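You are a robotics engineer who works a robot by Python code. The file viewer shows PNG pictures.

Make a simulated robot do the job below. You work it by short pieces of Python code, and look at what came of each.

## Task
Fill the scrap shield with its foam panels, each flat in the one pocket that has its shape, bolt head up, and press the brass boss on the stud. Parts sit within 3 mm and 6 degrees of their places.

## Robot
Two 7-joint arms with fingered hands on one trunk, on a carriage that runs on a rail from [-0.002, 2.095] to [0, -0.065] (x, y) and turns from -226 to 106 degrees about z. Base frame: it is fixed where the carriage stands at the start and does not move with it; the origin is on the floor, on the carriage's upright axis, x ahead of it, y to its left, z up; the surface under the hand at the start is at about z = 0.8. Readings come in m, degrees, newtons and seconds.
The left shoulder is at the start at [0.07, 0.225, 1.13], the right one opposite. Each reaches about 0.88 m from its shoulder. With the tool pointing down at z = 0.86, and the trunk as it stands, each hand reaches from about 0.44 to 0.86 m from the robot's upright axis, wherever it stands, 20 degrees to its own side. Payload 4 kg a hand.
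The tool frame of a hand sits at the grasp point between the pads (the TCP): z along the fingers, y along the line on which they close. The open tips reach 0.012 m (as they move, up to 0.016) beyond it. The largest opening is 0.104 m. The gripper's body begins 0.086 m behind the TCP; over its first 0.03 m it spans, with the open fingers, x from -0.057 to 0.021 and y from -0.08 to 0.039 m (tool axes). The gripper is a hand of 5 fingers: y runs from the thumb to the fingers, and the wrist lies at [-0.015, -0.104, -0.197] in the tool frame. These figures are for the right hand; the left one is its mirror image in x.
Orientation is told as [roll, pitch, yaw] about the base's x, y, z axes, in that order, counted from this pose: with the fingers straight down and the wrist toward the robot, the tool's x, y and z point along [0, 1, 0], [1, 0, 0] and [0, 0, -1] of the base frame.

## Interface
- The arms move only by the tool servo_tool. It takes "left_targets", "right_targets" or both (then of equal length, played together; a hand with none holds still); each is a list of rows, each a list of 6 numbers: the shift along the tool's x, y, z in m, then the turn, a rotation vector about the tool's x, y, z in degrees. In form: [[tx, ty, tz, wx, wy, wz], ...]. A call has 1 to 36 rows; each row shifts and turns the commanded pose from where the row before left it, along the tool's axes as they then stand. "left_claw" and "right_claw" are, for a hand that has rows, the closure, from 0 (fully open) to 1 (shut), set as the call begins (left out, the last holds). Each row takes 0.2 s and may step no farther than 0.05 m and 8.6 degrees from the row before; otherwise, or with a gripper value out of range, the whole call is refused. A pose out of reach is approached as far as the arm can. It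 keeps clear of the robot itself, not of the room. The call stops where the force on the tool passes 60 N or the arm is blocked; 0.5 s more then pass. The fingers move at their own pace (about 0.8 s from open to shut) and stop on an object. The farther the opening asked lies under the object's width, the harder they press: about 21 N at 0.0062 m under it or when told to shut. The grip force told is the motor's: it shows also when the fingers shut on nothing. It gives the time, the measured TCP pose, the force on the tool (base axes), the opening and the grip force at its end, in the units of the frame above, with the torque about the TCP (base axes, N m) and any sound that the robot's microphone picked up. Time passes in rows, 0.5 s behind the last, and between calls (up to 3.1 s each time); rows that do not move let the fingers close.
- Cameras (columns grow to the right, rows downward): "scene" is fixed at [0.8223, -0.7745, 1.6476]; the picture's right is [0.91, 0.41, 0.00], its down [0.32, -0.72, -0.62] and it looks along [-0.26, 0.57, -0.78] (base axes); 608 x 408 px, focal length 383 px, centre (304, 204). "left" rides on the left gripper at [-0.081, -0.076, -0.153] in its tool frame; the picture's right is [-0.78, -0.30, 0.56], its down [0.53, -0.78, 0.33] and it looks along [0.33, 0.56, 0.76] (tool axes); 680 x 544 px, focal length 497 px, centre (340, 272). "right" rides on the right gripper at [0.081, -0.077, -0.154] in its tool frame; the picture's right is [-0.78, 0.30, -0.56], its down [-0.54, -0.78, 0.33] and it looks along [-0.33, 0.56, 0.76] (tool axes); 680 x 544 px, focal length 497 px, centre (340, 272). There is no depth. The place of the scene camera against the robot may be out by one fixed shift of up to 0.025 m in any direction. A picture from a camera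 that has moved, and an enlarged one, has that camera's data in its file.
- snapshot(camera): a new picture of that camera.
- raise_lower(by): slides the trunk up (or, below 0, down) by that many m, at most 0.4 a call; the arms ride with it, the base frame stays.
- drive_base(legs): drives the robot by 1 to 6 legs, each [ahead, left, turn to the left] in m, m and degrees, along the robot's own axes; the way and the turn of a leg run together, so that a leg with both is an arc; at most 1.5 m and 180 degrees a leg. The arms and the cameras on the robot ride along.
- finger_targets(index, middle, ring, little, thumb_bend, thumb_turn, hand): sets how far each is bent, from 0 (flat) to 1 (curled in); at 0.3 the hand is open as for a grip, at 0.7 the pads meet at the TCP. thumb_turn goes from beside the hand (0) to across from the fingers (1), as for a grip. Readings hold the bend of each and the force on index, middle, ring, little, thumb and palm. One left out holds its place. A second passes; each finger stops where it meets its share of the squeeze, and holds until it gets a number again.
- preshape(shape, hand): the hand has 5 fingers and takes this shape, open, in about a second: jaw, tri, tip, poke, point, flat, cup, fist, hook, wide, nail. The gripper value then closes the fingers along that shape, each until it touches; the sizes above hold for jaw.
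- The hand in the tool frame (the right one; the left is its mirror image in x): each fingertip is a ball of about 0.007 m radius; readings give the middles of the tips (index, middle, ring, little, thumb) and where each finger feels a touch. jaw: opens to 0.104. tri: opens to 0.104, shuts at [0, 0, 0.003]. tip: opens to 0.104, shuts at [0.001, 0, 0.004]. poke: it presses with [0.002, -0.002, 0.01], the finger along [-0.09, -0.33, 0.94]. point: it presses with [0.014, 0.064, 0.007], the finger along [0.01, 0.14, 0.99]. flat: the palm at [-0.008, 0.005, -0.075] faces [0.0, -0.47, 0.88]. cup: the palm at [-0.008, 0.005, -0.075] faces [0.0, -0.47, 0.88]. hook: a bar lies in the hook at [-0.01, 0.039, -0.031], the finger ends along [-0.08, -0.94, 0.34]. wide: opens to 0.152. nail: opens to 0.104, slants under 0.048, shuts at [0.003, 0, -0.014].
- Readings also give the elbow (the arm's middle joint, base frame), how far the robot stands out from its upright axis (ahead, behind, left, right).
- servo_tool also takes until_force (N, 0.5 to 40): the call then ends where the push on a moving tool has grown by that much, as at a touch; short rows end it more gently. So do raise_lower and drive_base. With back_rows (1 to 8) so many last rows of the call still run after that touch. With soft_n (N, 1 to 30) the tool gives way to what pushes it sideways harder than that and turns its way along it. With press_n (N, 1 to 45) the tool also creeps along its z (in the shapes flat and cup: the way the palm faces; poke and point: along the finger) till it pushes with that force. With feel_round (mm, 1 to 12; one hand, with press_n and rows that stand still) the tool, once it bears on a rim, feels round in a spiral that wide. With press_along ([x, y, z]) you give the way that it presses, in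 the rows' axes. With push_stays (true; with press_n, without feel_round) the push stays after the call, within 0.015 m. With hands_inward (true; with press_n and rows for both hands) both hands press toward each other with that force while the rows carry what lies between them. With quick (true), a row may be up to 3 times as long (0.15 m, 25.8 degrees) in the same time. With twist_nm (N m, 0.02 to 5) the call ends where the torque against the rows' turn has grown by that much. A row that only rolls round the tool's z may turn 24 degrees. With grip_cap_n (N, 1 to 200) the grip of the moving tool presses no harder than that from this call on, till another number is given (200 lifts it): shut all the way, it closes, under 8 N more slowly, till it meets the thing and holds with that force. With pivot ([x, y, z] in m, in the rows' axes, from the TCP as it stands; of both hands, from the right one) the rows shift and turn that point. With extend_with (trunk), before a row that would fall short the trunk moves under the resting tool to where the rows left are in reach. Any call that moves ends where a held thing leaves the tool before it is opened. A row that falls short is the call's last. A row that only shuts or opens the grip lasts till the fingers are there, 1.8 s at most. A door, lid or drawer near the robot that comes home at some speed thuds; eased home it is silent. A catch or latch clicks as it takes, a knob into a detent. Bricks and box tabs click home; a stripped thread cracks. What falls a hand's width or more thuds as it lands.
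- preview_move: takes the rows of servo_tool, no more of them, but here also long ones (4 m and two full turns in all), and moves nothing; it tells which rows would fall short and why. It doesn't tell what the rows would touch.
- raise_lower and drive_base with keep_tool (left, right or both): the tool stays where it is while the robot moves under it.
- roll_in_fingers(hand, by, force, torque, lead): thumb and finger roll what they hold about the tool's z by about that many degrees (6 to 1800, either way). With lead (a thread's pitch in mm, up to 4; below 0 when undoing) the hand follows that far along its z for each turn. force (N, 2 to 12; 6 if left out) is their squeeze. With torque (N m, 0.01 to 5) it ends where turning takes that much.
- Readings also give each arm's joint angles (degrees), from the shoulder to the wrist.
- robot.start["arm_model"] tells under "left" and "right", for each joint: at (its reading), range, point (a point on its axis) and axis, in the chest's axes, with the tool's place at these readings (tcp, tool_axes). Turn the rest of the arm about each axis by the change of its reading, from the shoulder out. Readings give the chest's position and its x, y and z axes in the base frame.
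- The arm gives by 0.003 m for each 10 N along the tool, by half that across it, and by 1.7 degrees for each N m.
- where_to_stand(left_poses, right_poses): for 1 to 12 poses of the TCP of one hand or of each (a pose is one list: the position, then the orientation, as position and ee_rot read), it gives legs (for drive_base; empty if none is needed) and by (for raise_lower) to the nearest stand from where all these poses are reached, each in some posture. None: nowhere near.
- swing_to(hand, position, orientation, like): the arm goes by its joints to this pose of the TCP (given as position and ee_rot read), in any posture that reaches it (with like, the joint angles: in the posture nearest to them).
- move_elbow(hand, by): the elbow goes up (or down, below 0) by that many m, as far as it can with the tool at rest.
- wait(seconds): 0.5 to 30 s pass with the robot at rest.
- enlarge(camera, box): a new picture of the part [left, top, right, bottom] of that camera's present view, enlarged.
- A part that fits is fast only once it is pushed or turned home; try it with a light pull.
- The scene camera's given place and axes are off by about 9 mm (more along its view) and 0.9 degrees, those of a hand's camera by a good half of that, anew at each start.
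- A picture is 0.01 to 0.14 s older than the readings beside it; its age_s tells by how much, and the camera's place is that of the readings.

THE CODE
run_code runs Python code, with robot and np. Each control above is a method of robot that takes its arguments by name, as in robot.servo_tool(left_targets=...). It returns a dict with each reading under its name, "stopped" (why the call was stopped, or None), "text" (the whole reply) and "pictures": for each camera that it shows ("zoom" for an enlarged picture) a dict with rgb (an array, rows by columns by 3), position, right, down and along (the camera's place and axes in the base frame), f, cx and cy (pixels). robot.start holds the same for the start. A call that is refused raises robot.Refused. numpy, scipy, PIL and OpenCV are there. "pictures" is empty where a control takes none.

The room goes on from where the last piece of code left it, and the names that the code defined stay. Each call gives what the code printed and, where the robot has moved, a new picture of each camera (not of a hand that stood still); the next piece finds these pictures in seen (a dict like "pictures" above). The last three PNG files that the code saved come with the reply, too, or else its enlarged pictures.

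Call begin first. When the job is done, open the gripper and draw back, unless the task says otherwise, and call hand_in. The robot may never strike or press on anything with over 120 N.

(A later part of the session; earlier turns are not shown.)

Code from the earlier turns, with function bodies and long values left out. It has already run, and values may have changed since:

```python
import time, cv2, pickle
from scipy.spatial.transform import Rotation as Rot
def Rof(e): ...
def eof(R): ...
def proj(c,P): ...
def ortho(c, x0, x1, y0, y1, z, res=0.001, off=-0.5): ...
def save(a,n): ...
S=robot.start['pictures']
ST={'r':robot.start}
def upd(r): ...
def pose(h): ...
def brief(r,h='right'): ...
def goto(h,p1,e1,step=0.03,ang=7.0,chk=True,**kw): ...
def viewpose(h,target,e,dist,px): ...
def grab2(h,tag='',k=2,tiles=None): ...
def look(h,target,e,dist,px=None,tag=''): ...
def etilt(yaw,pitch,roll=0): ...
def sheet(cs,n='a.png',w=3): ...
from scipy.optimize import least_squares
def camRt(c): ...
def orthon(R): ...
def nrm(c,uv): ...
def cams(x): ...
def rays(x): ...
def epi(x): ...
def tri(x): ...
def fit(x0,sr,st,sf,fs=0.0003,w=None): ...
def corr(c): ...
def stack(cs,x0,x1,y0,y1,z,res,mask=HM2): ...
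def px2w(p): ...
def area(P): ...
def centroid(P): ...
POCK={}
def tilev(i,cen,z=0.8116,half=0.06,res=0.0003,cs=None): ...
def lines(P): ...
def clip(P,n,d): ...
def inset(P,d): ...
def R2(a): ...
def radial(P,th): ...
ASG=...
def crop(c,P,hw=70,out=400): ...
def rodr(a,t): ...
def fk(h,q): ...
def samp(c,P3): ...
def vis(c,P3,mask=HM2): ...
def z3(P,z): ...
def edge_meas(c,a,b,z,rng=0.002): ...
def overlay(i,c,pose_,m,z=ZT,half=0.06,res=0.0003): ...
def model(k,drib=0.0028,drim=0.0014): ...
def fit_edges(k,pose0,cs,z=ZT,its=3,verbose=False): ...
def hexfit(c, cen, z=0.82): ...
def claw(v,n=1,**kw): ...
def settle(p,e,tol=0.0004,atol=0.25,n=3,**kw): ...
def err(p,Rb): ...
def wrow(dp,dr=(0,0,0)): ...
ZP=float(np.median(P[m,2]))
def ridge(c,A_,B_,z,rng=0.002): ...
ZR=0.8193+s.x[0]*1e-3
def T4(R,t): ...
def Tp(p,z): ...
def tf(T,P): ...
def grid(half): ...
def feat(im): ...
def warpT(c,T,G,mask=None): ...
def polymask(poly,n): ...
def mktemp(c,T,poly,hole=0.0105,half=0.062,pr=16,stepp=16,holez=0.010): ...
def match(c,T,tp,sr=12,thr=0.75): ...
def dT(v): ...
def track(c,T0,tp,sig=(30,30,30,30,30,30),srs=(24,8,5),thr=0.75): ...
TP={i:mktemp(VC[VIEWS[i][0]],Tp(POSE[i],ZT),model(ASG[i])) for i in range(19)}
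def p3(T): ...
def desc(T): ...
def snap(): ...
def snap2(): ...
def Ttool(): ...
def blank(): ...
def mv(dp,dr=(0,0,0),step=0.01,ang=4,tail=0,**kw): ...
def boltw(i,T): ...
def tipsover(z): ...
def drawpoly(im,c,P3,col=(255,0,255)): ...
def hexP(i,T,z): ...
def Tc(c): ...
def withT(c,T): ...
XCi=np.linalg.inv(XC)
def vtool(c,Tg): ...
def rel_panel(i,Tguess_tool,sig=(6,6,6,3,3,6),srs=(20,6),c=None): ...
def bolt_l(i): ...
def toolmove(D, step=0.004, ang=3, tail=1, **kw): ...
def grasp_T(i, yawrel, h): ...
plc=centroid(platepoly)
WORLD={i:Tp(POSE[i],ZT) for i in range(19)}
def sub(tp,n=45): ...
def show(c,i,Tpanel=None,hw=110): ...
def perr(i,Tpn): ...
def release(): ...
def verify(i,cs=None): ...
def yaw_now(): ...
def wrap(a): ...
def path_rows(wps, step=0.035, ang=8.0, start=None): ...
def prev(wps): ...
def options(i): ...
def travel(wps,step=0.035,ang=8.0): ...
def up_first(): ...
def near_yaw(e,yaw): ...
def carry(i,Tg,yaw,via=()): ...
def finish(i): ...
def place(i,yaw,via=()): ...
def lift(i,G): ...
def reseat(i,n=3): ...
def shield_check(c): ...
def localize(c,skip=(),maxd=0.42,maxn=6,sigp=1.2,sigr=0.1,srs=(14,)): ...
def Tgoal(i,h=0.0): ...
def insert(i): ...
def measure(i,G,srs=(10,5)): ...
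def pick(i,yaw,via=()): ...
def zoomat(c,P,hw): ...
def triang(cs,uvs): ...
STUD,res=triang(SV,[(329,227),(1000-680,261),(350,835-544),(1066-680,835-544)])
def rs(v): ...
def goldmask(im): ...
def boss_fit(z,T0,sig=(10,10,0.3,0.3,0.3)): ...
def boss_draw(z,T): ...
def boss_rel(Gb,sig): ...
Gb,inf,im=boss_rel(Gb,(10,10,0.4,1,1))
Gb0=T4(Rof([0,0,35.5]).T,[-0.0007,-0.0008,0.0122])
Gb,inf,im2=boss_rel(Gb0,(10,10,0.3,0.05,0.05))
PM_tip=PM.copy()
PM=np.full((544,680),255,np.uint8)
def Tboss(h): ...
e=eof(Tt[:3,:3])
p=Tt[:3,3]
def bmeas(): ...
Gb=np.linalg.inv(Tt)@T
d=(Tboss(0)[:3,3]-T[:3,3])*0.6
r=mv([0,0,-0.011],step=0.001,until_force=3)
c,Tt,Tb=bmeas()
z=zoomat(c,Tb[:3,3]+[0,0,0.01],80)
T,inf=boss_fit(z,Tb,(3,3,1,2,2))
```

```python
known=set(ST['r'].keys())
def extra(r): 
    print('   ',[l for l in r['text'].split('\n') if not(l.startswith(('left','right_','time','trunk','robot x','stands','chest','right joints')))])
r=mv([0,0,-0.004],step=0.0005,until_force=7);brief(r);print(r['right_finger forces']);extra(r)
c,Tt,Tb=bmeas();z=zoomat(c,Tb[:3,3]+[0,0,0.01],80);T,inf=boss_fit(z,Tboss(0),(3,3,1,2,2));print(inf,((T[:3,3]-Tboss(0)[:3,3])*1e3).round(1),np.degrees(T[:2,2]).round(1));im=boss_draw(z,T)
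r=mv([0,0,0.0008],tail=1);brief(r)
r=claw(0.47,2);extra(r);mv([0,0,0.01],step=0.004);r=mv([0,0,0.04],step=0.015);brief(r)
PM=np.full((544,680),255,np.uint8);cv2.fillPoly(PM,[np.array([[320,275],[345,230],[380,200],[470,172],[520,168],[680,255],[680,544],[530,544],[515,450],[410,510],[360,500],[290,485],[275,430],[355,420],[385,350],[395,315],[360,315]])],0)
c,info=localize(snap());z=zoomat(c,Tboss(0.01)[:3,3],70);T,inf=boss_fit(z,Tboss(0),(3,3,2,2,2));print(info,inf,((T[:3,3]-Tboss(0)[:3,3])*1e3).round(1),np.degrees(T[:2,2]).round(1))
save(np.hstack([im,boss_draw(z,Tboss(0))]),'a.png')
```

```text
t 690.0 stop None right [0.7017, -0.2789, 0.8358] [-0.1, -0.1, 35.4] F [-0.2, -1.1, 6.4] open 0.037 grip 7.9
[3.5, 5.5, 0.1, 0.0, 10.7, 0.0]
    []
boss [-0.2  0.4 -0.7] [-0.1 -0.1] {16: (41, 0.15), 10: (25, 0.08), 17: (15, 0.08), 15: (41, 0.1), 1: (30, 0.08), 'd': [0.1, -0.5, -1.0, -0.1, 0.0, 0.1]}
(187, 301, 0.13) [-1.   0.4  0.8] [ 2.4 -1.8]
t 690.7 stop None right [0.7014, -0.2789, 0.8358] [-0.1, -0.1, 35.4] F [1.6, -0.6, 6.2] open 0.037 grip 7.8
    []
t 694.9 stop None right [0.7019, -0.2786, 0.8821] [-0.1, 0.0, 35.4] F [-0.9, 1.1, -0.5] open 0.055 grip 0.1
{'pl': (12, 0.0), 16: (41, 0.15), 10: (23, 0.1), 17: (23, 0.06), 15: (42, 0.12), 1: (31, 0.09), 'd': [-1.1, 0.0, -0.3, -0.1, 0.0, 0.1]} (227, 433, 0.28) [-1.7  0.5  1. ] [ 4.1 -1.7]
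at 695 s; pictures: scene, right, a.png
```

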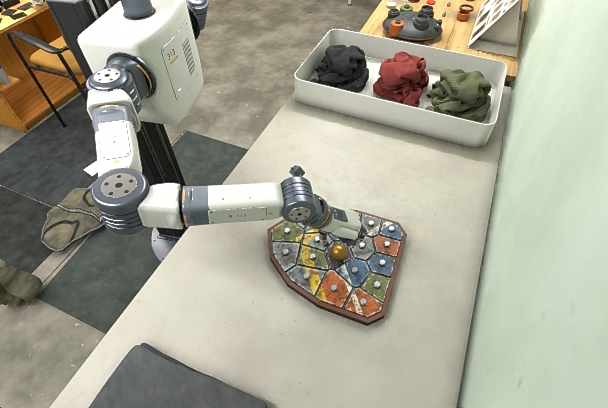

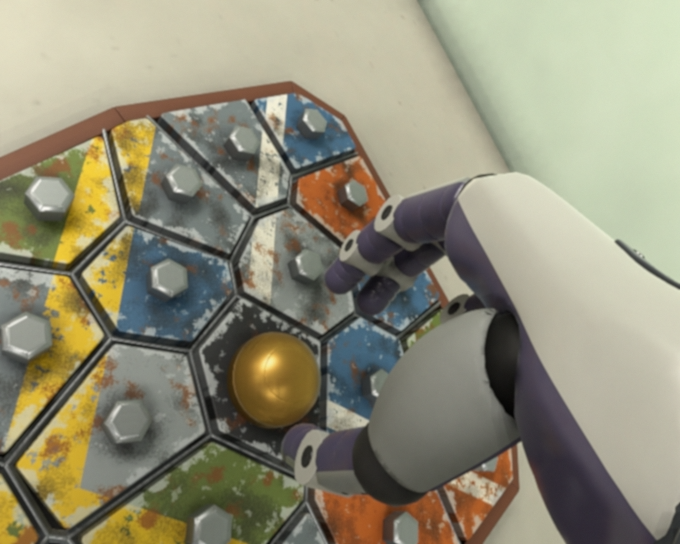

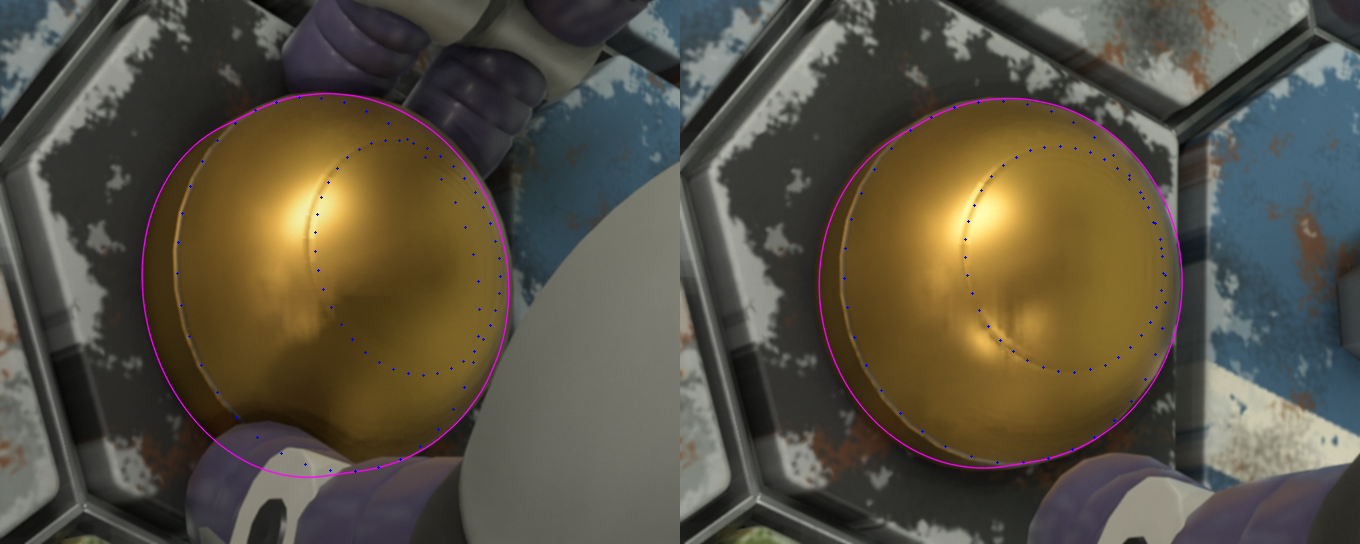

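```python
mv([0,0,0.02]);r=upd(robot.preshape(shape='poke',hand='right'));print(r['right_fingertips'])
fd=np.array([-0.09,-0.33,0.94]);fd/=np.linalg.norm(fd)
Rv=Rof([0,0,35]);fw=Rv@fd;ax=np.cross(fw,[0,0,-1]);Rp=Rot.from_rotvec(ax/np.linalg.norm(ax)*np.arccos(-fw[2])).as_matrix()@Rv
print(eof(Rp));tipc=np.array(r['right_fingertips'][0]);print([(Rp@np.array(f_)).round(3).tolist() for f_ in r['right_fingertips']])
top=np.array([*STUD[:2],ZP+0.025])
pt=top+[0,0,0.007+0.008]-Rp@tipc
goto('right',pt+[0,0,0.025],Rp);r=goto('right',pt,Rp,step=0.008)
PM=np.full((544,680),255,np.uint8);cv2.fillPoly(PM,[np.array([[300,340],[345,270],[380,200],[470,172],[520,168],[680,255],[680,544],[330,544],[300,450]])],0)
for k in range(3):
    c,info=localize(snap());Tt=Tc(c)@XCi;q=tf(Tt,np.array([ST['r']['right_fingertips'][0]]))[0];print(((q-top)*1e3).round(1),info)
    if np.linalg.norm((q-top)[:2])<0.001: break
    mv([*((top-q)[:2]*0.7),0],tail=1)
save(zoomat(c,top,90)['rgb'],'a.png')
```

```text
[[0.0023, 0.0031, 0.0035], [-0.0096, -0.0038, -0.045], [-0.0253, -0.0071, -0.0483], [-0.0389, -0.0082, -0.0548], [0.0102, 0.0009, -0.0376]]
[  5.46909497 -19.26276941  34.07120505]
[[0.002, 0.004, -0.002], [-0.007, -0.022, 0.04], [-0.001, -0.037, 0.041], [0.004, -0.05, 0.045], [-0.013, -0.001, 0.037]]
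[-4.   1.  16.1] {'pl': (10, 0.03), 16: (40, 0.13), 17: (9, 0.07), 10: (20, 0.06), 15: (42, 0.08), 1: (26, 0.05), 'd': [0.7, 0.0, -0.8, -0.0, 0.1, 0.1]}
[-1.1  0.5 14.8] {'pl': (10, 0.04), 16: (36, 0.15), 17: (10, 0.05), 10: (17, 0.06), 15: (41, 0.07), 1: (26, 0.08), 'd': [0.2, 0.5, -1.2, -0.0, 0.1, 0.1]}
[-0.1 -0.2 15. ] {'pl': (10, 0.03), 16: (40, 0.14), 17: (10, 0.07), 10: (17, 0.09), 15: (43, 0.08), 1: (25, 0.06), 'd': [0.3, -0.3, 0.0, -0.0, 0.1, 0.1]}
at 701 s; pictures: scene, right, a.png
```

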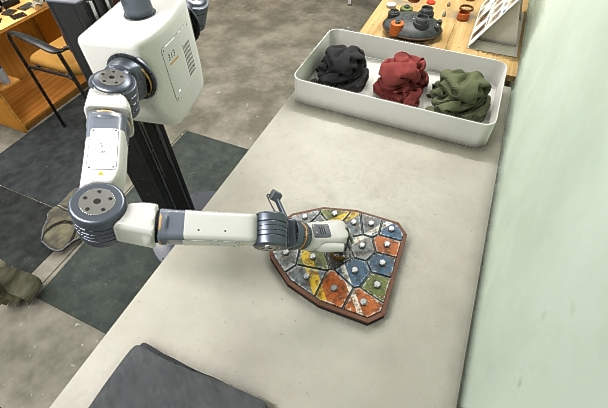

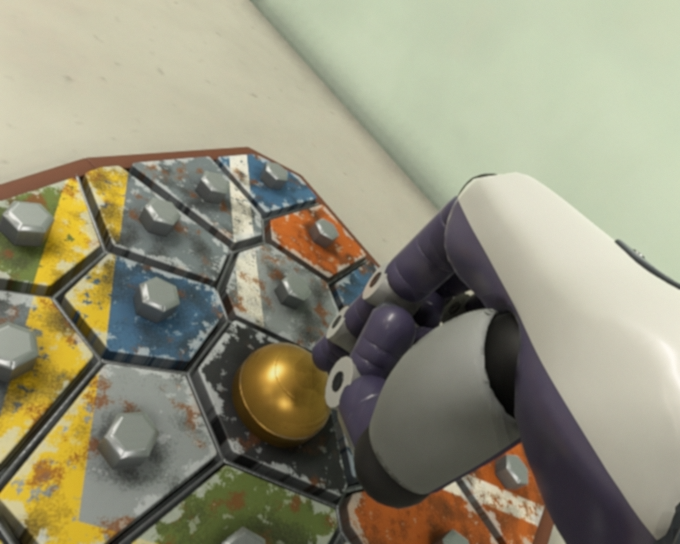

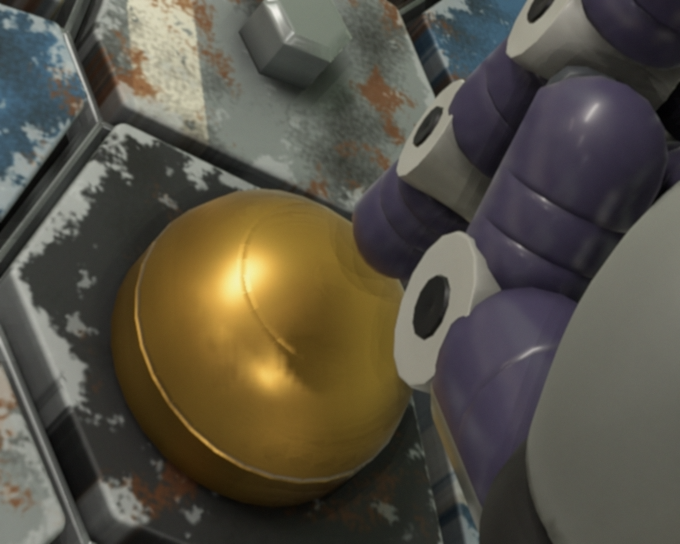

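```python
c0,_=localize(snap());z0=zoomat(c0,top-[0,0,0.012],70)
r=mv([0,0,-0.012],step=0.001,until_force=2);brief(r);extra(r)
for k in range(14):
    r=mv([0,0,-0.001],tail=2);F=np.array(r['right_ft_force']);q=tf(Ttool(),np.array([r['right_fingertips'][0]]))[0]
    print(k,F,((q-top)*1e3).round(1),r['right_finger forces'][0],end='');extra(r)
    if F[2]>21 or np.linalg.norm(F[:2])>7 or r['stopped']: break
r=upd(robot.wait(seconds=1));brief(r);extra(r)
c,info=localize(snap());print(info);z1=zoomat(c,top-[0,0,0.012],70)
r=mv([0,0,0.02],step=0.004,tail=1);extra(r)
c,info=localize(snap());z2=zoomat(c,top-[0,0,0.012],70)
save(np.hstack([boss_draw(z_,Tboss(0)) for z_ in(z0,z2)]),'a.png');save(boss_draw(z1,Tboss(0)),'b.png')
```

```text
t 703.8 stop stopped in row 13 (right hand): the force on the tool changed by as much as was asked; the commanded pose now lies on the row's line, as far along as the tool got right [0.7014, -0.2828, 0.8573] [5.4, -19.3, 34.2] F [-0.5, -0.8, 1.0] open 0.0002 grip 0.0
    ['heard: snap', "stopped in row 13 (right hand): the force on the tool changed by as much as was asked; the commanded pose now lies on the row's line, as far along as the tool got"]
0 [-1.9 -1.6  1. ] [1.  1.  4.8] 1.8    []
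1 [0.4 0.6 3.2] [ 0.3 -2.2  4.7] 3.2    []
2 [0.6 0.4 4.2] [ 0.5 -2.2  4.6] 4.2    []
3 [-1.7  0.1  6.4] [ 0.2 -1.2  5.6] 6.2    []
4 [-0.8  0.2  8.2] [ 0.  -1.3  5.6] 7.5    []
5 [-0.7  0.1  8.8] [ 0.3 -1.1  5.6] 8.4    []
6 [0.6 0.7 8.9] [ 0.8 -0.8  5.6] 8.5    []
7 [-0.4  0.   9. ] [2.  1.2 7.2] 9.4    []
8 [ 3.2  2.3 10.3] [ 2.3 -0.8  4.8] 11.7    []
9 [ 4.1  1.3 13.3] [-5.  -0.5  4.8] 12.9    []
10 [ 1.2  3.3 12.2] [-5.  -0.4  6.4] 13.1    []
11 [ 1.5  4.5 14.7] [-4.6 -0.3  6.2] 14.7    []
12 [-2.5  2.9 16.1] [-5.4 -1.9  3.9] 15.4    []
13 [-0.5  0.1 16.3] [-4.4 -2.   6. ] 15.9    []
t 717.8 stop None right [0.7037, -0.2811, 0.8567] [5.3, -20.2, 34.1] F [1.0, 1.6, 16.9] open 0.0002 grip 0.1
    []
{}
    []
at 719 s; pictures: scene, a.png, b.png
```

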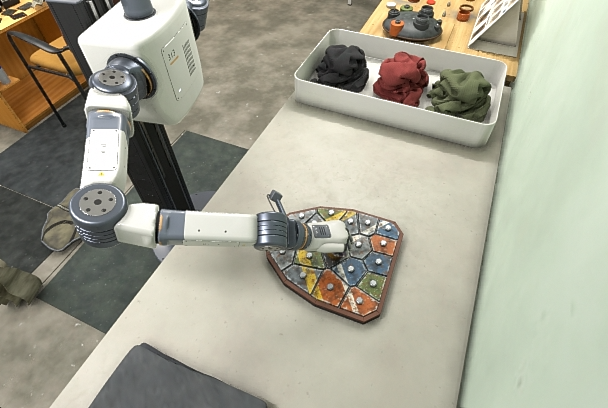

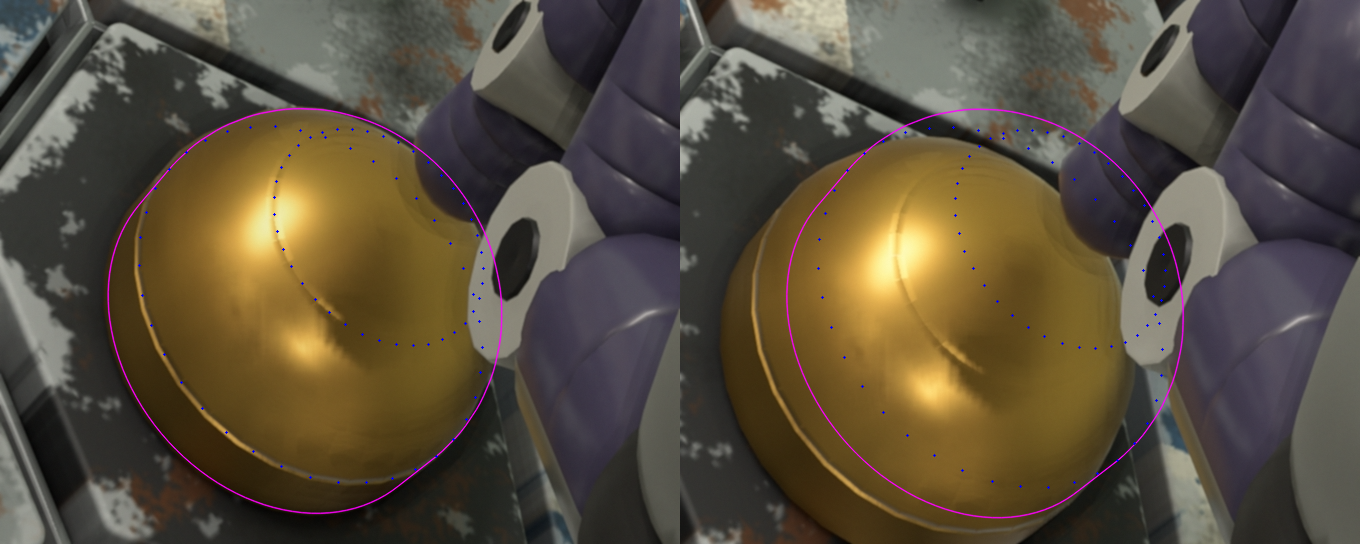

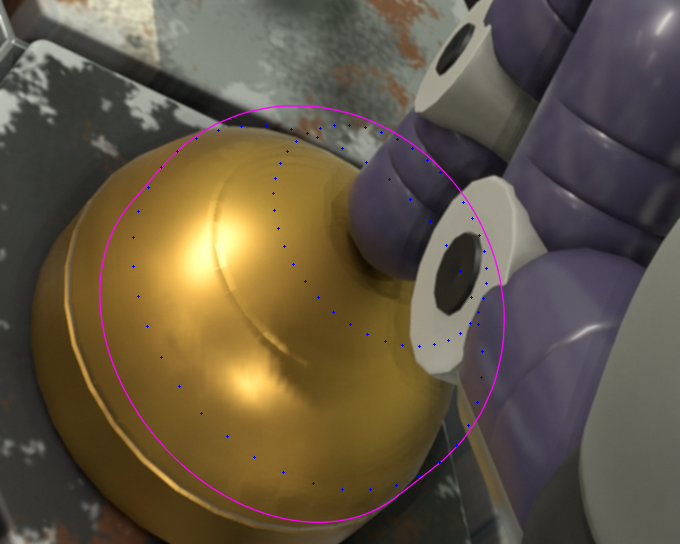

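```python
goto('right',pose('right')[0]+[0,0,0.05],pose('right')[1]);upd(robot.preshape(shape='tip',hand='right'));claw(0.8,1)
PM=PM_tip.copy()
e=[0,20,10];p=viewpose('right',[0.68,-0.275,0.82],e,0.49,(205,235));travel([(p,e)])
c=snap2();FV=[c]
Dg=np.eye(4);Dg[0,3]=-0.008;Dg[1,3]=0.0
A=[];B=[]
for k in (15,16,17,0,9):
    T,inf=track(c,Dg@WORLD[k],sub(TP[k],60),sig=(15,15,0.3,0.1,0.1,6),srs=(30,10,4));print(k,((p3(T)-p3(WORLD[k]))*[1e3,1e3,1]).round(1),inf)
    if inf[0]>20: A.append(WORLD[k][:2,3]);B.append(T[:2,3])
A=np.array(A);B=np.array(B);s=least_squares(lambda v:((A-plc)@R2(v[2]).T+plc+v[:2]-B).ravel()*1e3,[0,0,0],x_scale=[1e-3,1e-3,1]);print(s.x,s.fun.round(2))
SH=Tp([*(plc+s.x[:2]),s.x[2]],0)@np.linalg.inv(Tp([*plc,0],0))
save(c['rgb'],'a.png')
```

```text
15 [-10.1  -0.3  -0. ] (53, 0.07)
16 [-9.9 -0.3  0.1] (49, 0.09)
17 [-9.9 -0.2  0.1] (59, 0.06)
0 [-10.   -0.2   0.1] (49, 0.06)
9 [-10.   -0.1   0. ] (57, 0.08)
[-0.00994766 -0.00021176  0.06300626] [ 0.08  0.05 -0.06 -0.01 -0.04 -0.06 -0.02  0.07  0.04 -0.05]
at 725 s; pictures: scene, right, a.png
```

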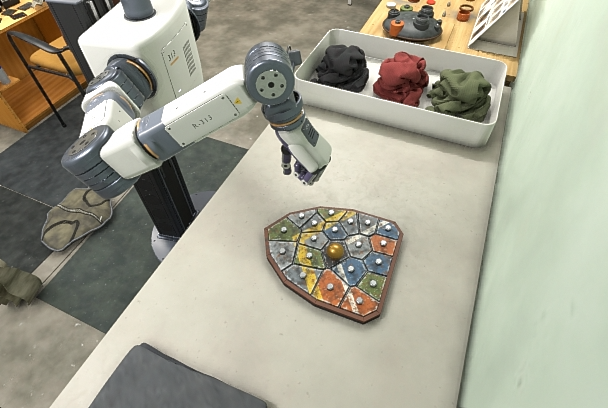

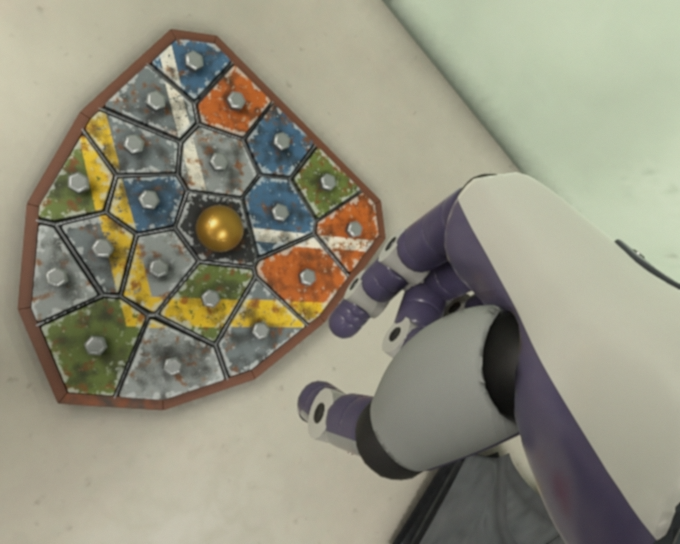

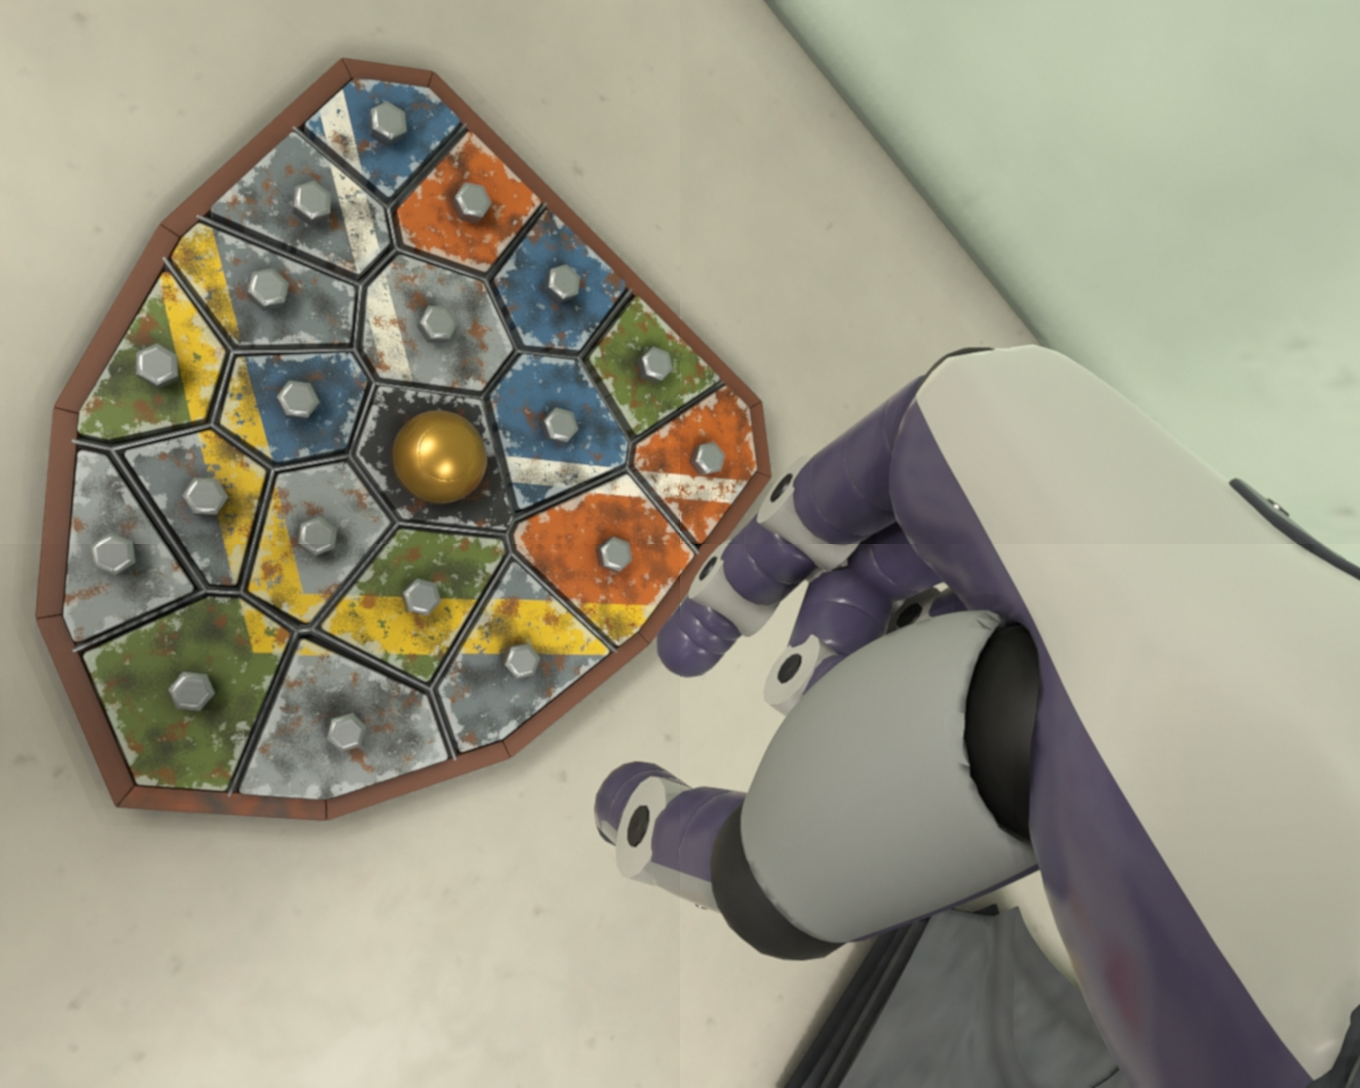

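```python
for k in WORLD:
    if WORLD[k] is not None: WORLD[k]=SH@WORLD[k]
STUD2=tf(SH,STUD[None])[0]
for e in([0,-5,60],[0,0,-80]):
    p=viewpose('right',[0.68,-0.275,0.82],e,0.47,(200,235));travel([(p,e)]);FV.append(snap2())
FL=[localize(c,maxd=0.7,maxn=20,srs=(14,5))[0] for c in FV]
def multi(k,T0):
    ob=[(c,)+match(c,T0,sub(TP[k],70),8,0.75) for c in FL];ob=[o for o in ob if len(o[1])>=6]
    def rs(v): return np.concatenate([((proj(c,tf(T0@dT(v),L))-uv)*np.linalg.norm(T0[:3,3]-c['position'])/c['f']*1e3/0.2).ravel() for c,L,uv in ob]+[v/20])
    return T0@dT(least_squares(rs,np.zeros(6),loss='soft_l1').x),len(ob)
Tpl,n=multi('pl',WORLD['pl']);Epl=Tpl@np.linalg.inv(WORLD['pl']);print('plate',((Tpl[:3,3]-WORLD['pl'][:3,3])*1e3).round(1),round(p3(Tpl)[2]-p3(WORLD['pl'])[2],2),n)
for i in range(19):
    T,n=multi(i,WORLD[i]);print(i,ASG[i],perr(i,np.linalg.inv(SH)@T),n)
o=ortho(FL[0],0.485,0.865,-0.44,-0.10,ZR,0.0003).copy()
for k in POCK:
    W=tf(SH,z3(POCK[k],0))[:,:2];cv2.polylines(o,[np.round(np.stack([-0.10-W[:,1],0.865-W[:,0]],1)/0.0003*16).astype(np.int32)],True,(0,255,255),1,cv2.LINE_AA,4)
save(o,'a.png')
```

```text
plate [ 0.1  0.  -0.2] -0.02 3
0 I dxyz [ 0.5 -0.2  0. ] tilt [0.1 0.1] yaw 0.2 3
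1 H dxyz [ 1.   0.3 -0. ] tilt [-0.  0.] yaw -0.4 3
2 L dxyz [0.1 0.4 0. ] tilt [-0.  -0.1] yaw 0.0 3
3 A dxyz [ 0.  -0.2  0. ] tilt [0.2 0.2] yaw -0.5 3
4 E dxyz [-0.2  0.4  0. ] tilt [ 0.  -0.1] yaw 0.1 3
5 C dxyz [ 0.3 -0.1 -0. ] tilt [0.2 0. ] yaw 1.1 3
6 D dxyz [ 0.5 -0.5 -0. ] tilt [0.2 0. ] yaw 0.5 3
7 G dxyz [-0.  -0.4  0. ] tilt [0.2 0.1] yaw 0.7 3
8 B dxyz [ 0.3 -0.5 -0. ] tilt [0.1 0.3] yaw 0.3 3
9 J dxyz [0.6 0.5 0. ] tilt [ 0.1 -0. ] yaw -0.8 3
10 P dxyz [ 0.3  0.1 -0.1] tilt [ 0. -0.] yaw 0.1 3
11 S dxyz [-1.3 -0.7  0.1] tilt [-0.  -0.1] yaw 0.8 3
12 Q dxyz [-0.9  0.  -0. ] tilt [-0.1  0.2] yaw -0.2 3
13 F dxyz [-0.3  0.8  0. ] tilt [0.1 0.1] yaw 0.1 3
14 R dxyz [ 0.6  0.1 -0. ] tilt [ 0.  -0.1] yaw 0.1 3
15 O dxyz [-0. -0. -0.] tilt [0.1 0. ] yaw 1.6 3
16 N dxyz [-0.   0.5  0. ] tilt [ 0.  -0.1] yaw 0.2 3
17 M dxyz [-0.9  0.8  0. ] tilt [0. 0.] yaw 0.0 3
18 K dxyz [0.2 0.1 0. ] tilt [ 0.1 -0. ] yaw -0.3 3
at 732 s; pictures: scene, right, a.png
```

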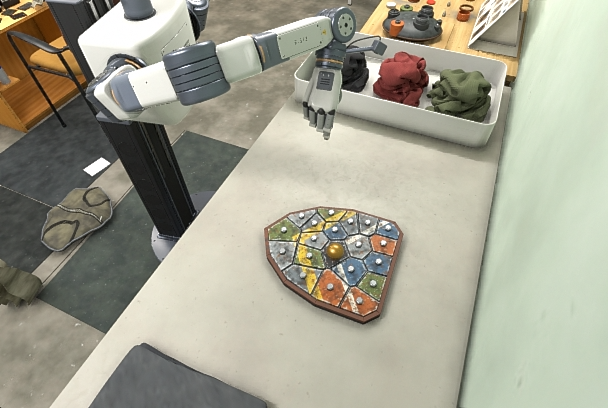

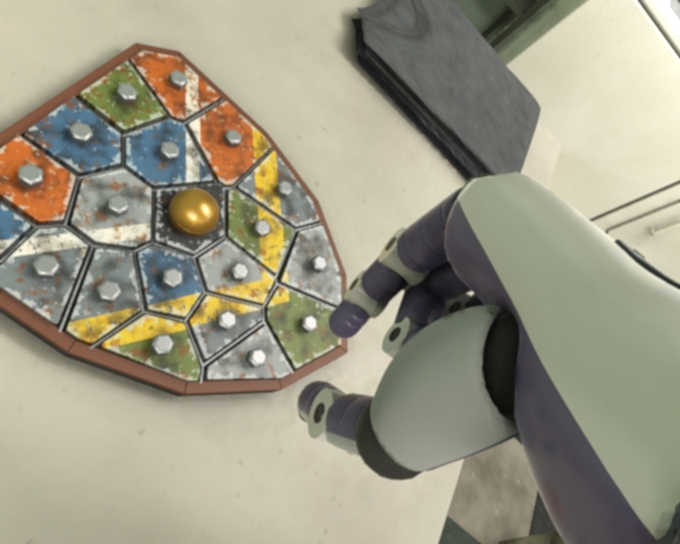

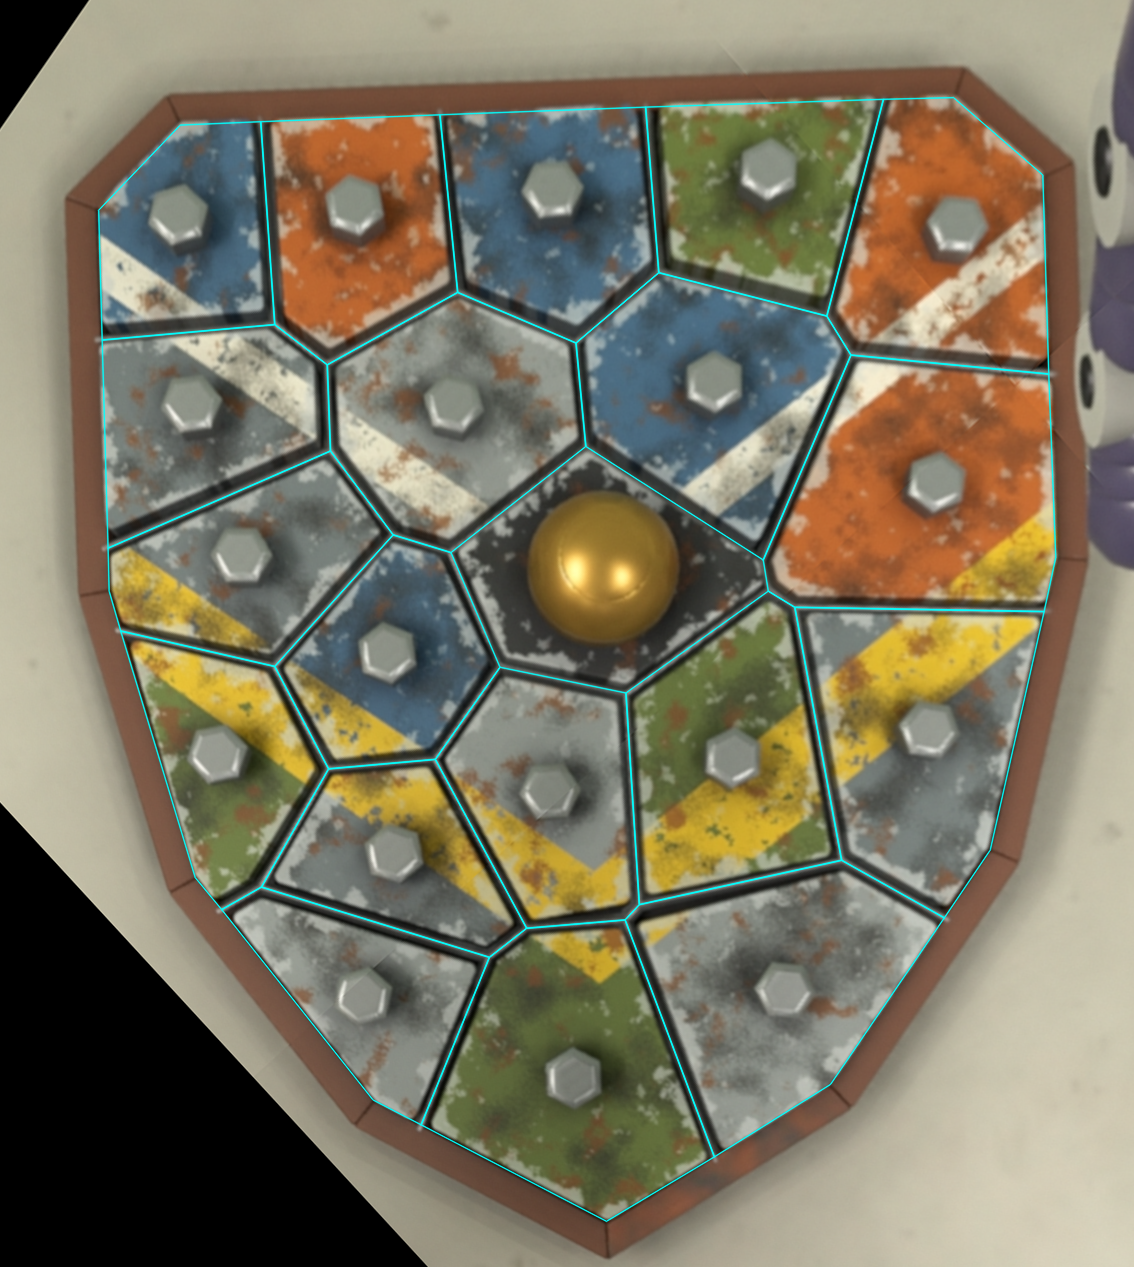

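```python
travel([([STUD2[0],STUD2[1],0.92],[0,0,35])]);upd(robot.preshape(shape='tri',hand='right'));claw(0.45,2)
PM=np.full((544,680),255,np.uint8);cv2.fillPoly(PM,[np.array([[272,360],[290,315],[315,270],[335,235],[380,200],[470,172],[520,168],[680,255],[680,544],[530,544],[515,450],[410,510],[360,500],[290,485],[275,420]])],0)
def Tboss(h): return Tp([*STUD2[:2],0],ZP+h)
goto('right',[STUD2[0],STUD2[1],0.868],[0,0,35],step=0.015)
for h in(0.858,0.846,0.8385):
    c,info=localize(snap());Tt=Tc(c)@XCi;d=np.array([*(STUD2[:2]+0.0007*Tt[:2,1]),h])-Tt[:3,3];print((d*1e3).round(1));d[:2]*=0.7
    r=mv(d,step=0.003,until_force=2,tail=1)
    if r['stopped']: print(r['stopped'])
c,info=localize(snap());Tt=Tc(c)@XCi;print('tool',((Tt[:3,3]-Tboss(0)[:3,3])*1e3).round(1))
claw(1.0,1,grip_cap_n=7);r=upd(robot.wait(seconds=1.5));print(r['right_mean force'],r['right_finger forces']);extra(r)
for k in range(6):
    r=mv([0,0,0.0005],tail=5);print(k,r['right_position'],r['right_mean force'],r['right_finger forces'],end='');extra(r)
    if r['right_mean force'][2]<-1.7: break
c,info=localize(snap());z=zoomat(c,Tboss(0.01)[:3,3],80);print(info);im=boss_draw(z,Tboss(0))
r=claw(0.45,2);extra(r);mv([0,0,0.012],step=0.004);r=mv([0,0,0.04],step=0.015);extra(r)
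c,info=localize(snap());z=zoomat(c,Tboss(0.01)[:3,3],70);print(info)
save(np.hstack([im,boss_draw(z,Tboss(0))]),'a.png')
```

```text
[  1.   -0.8 -10.9]
[  1.1   0.7 -13.1]
[ 0.1 -0.3 -7.2]
tool [ 0.7  0.8 13.1]
[0.19, 0.01, -0.04] [3.3, 3.1, 0.0, 0.1, 6.5, 0.1]
    []
0 [0.6942, -0.2809, 0.8384] [-0.1, 0.14, -0.08] [3.1, 2.6, 0.0, 0.0, 5.7, 0.0]    []
1 [0.6945, -0.281, 0.8386] [-0.44, 0.29, -1.92] [3.4, 2.2, 0.0, 0.1, 5.3, 0.0]    []
{'pl': (6, 0.02), 16: (40, 0.14), 10: (23, 0.07), 17: (12, 0.07), 15: (40, 0.09), 1: (29, 0.08), 'd': [-1.1, 0.1, -0.4, -0.0, 0.0, 0.0]}
    []
    []
{'pl': (12, 0.03), 16: (41, 0.13), 10: (22, 0.05), 17: (23, 0.06), 15: (42, 0.12), 1: (31, 0.04), 'd': [-0.1, -0.3, -1.6, 0.0, 0.0, -0.0]}
at 754 s; pictures: scene, right, a.png
```

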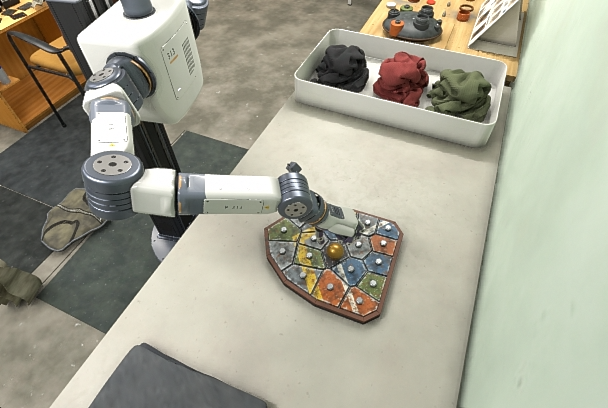

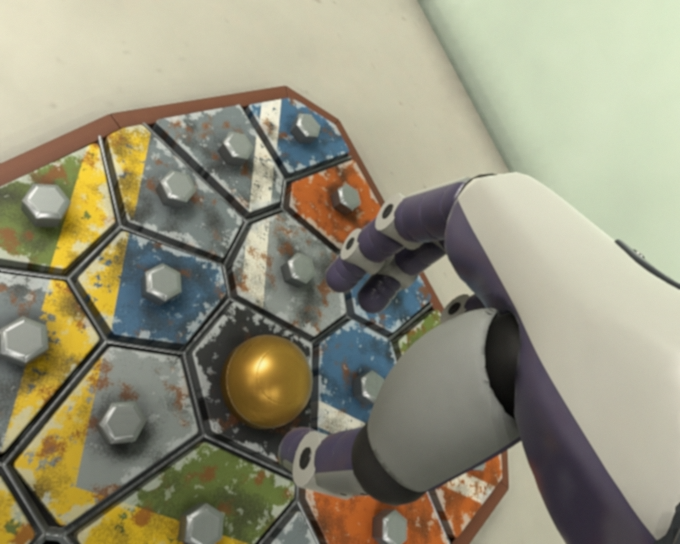

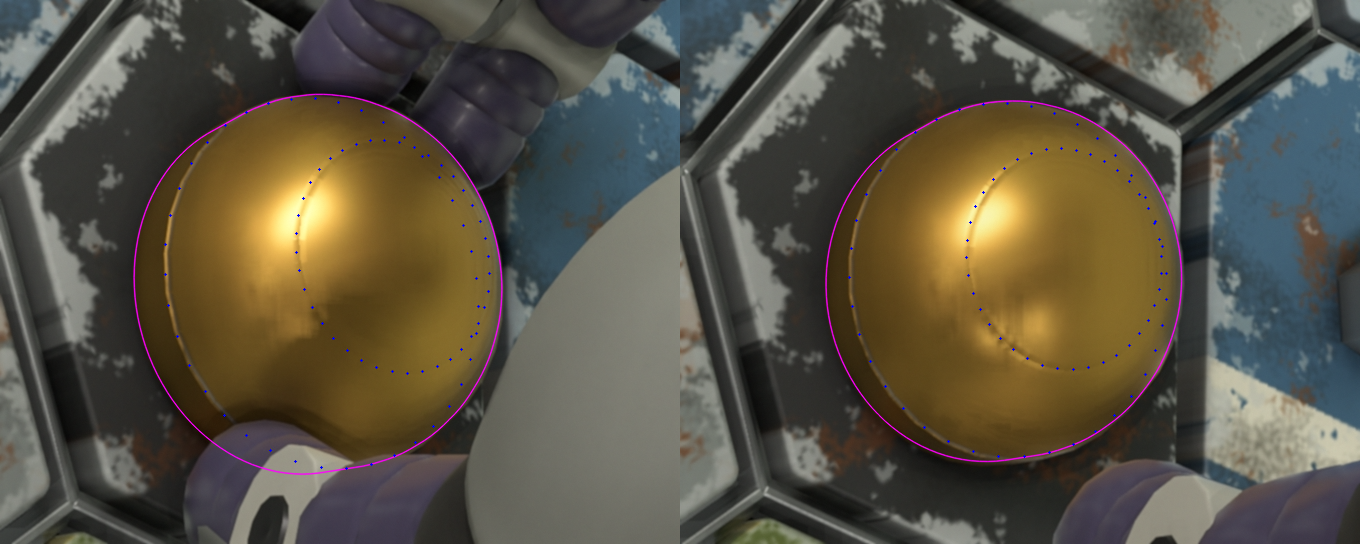

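```python
travel([([0.66,-0.30,0.98],[0,0,25]),([0.52,-0.36,1.09],[0,0,0])])
upd(robot.preshape(shape='jaw',hand='right'));r=claw(0.0,2,grip_cap_n=200);brief(r);extra(r)
a=robot.enlarge(camera='scene',box=[230,185,440,335])['pictures']['zoom']['rgb']
save(np.hstack([S['scene']['rgb'],a]),'a.png')
```

```text
t 757.7 stop None right [0.5189, -0.3582, 1.09] [0.0, 0.1, 0.1] F [-0.5, 0.7, 0.3] open 0.0966 grip 0.0
    []
at 758 s; pictures: scene, right, a.png
```

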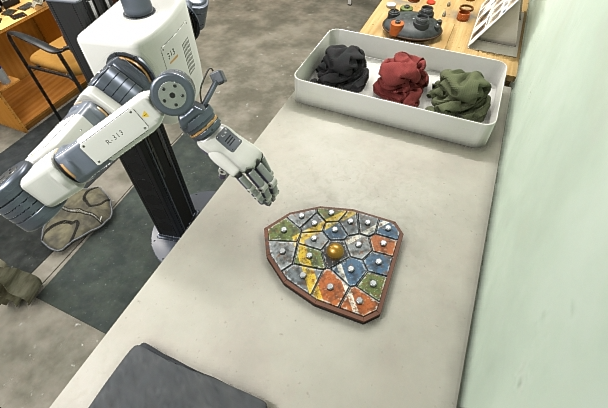

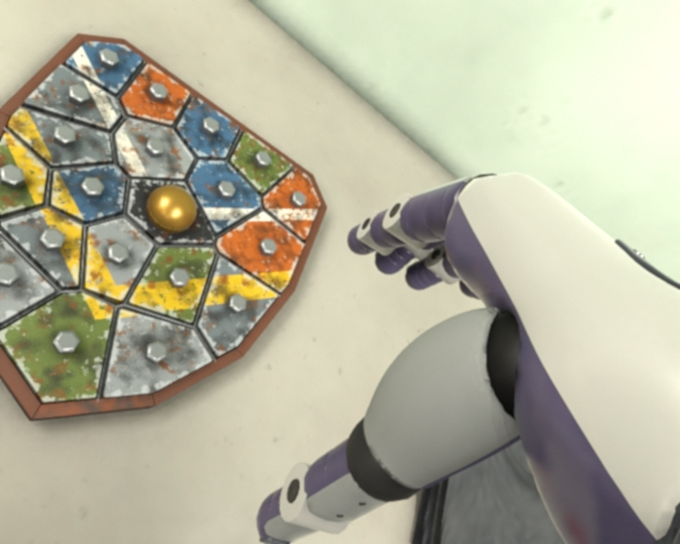

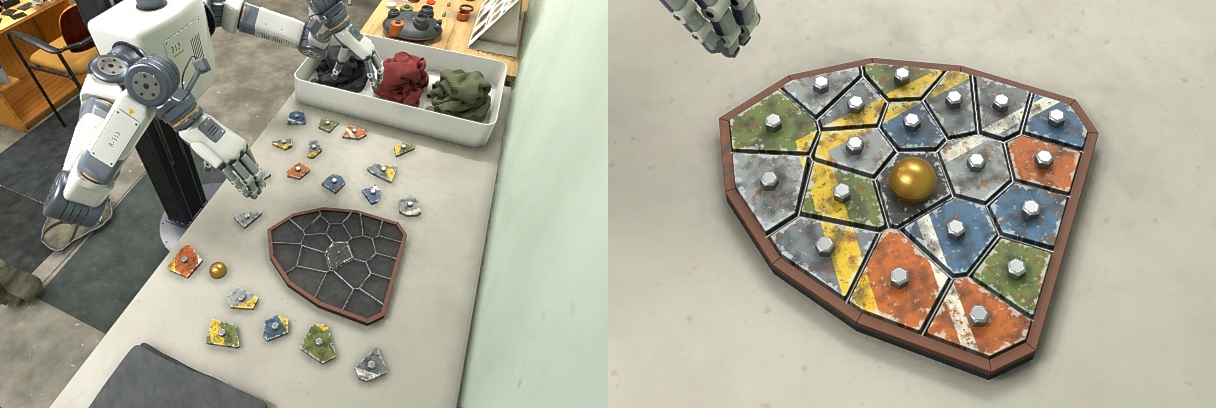

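Request:
hand_in()

```text
Handed in.
```

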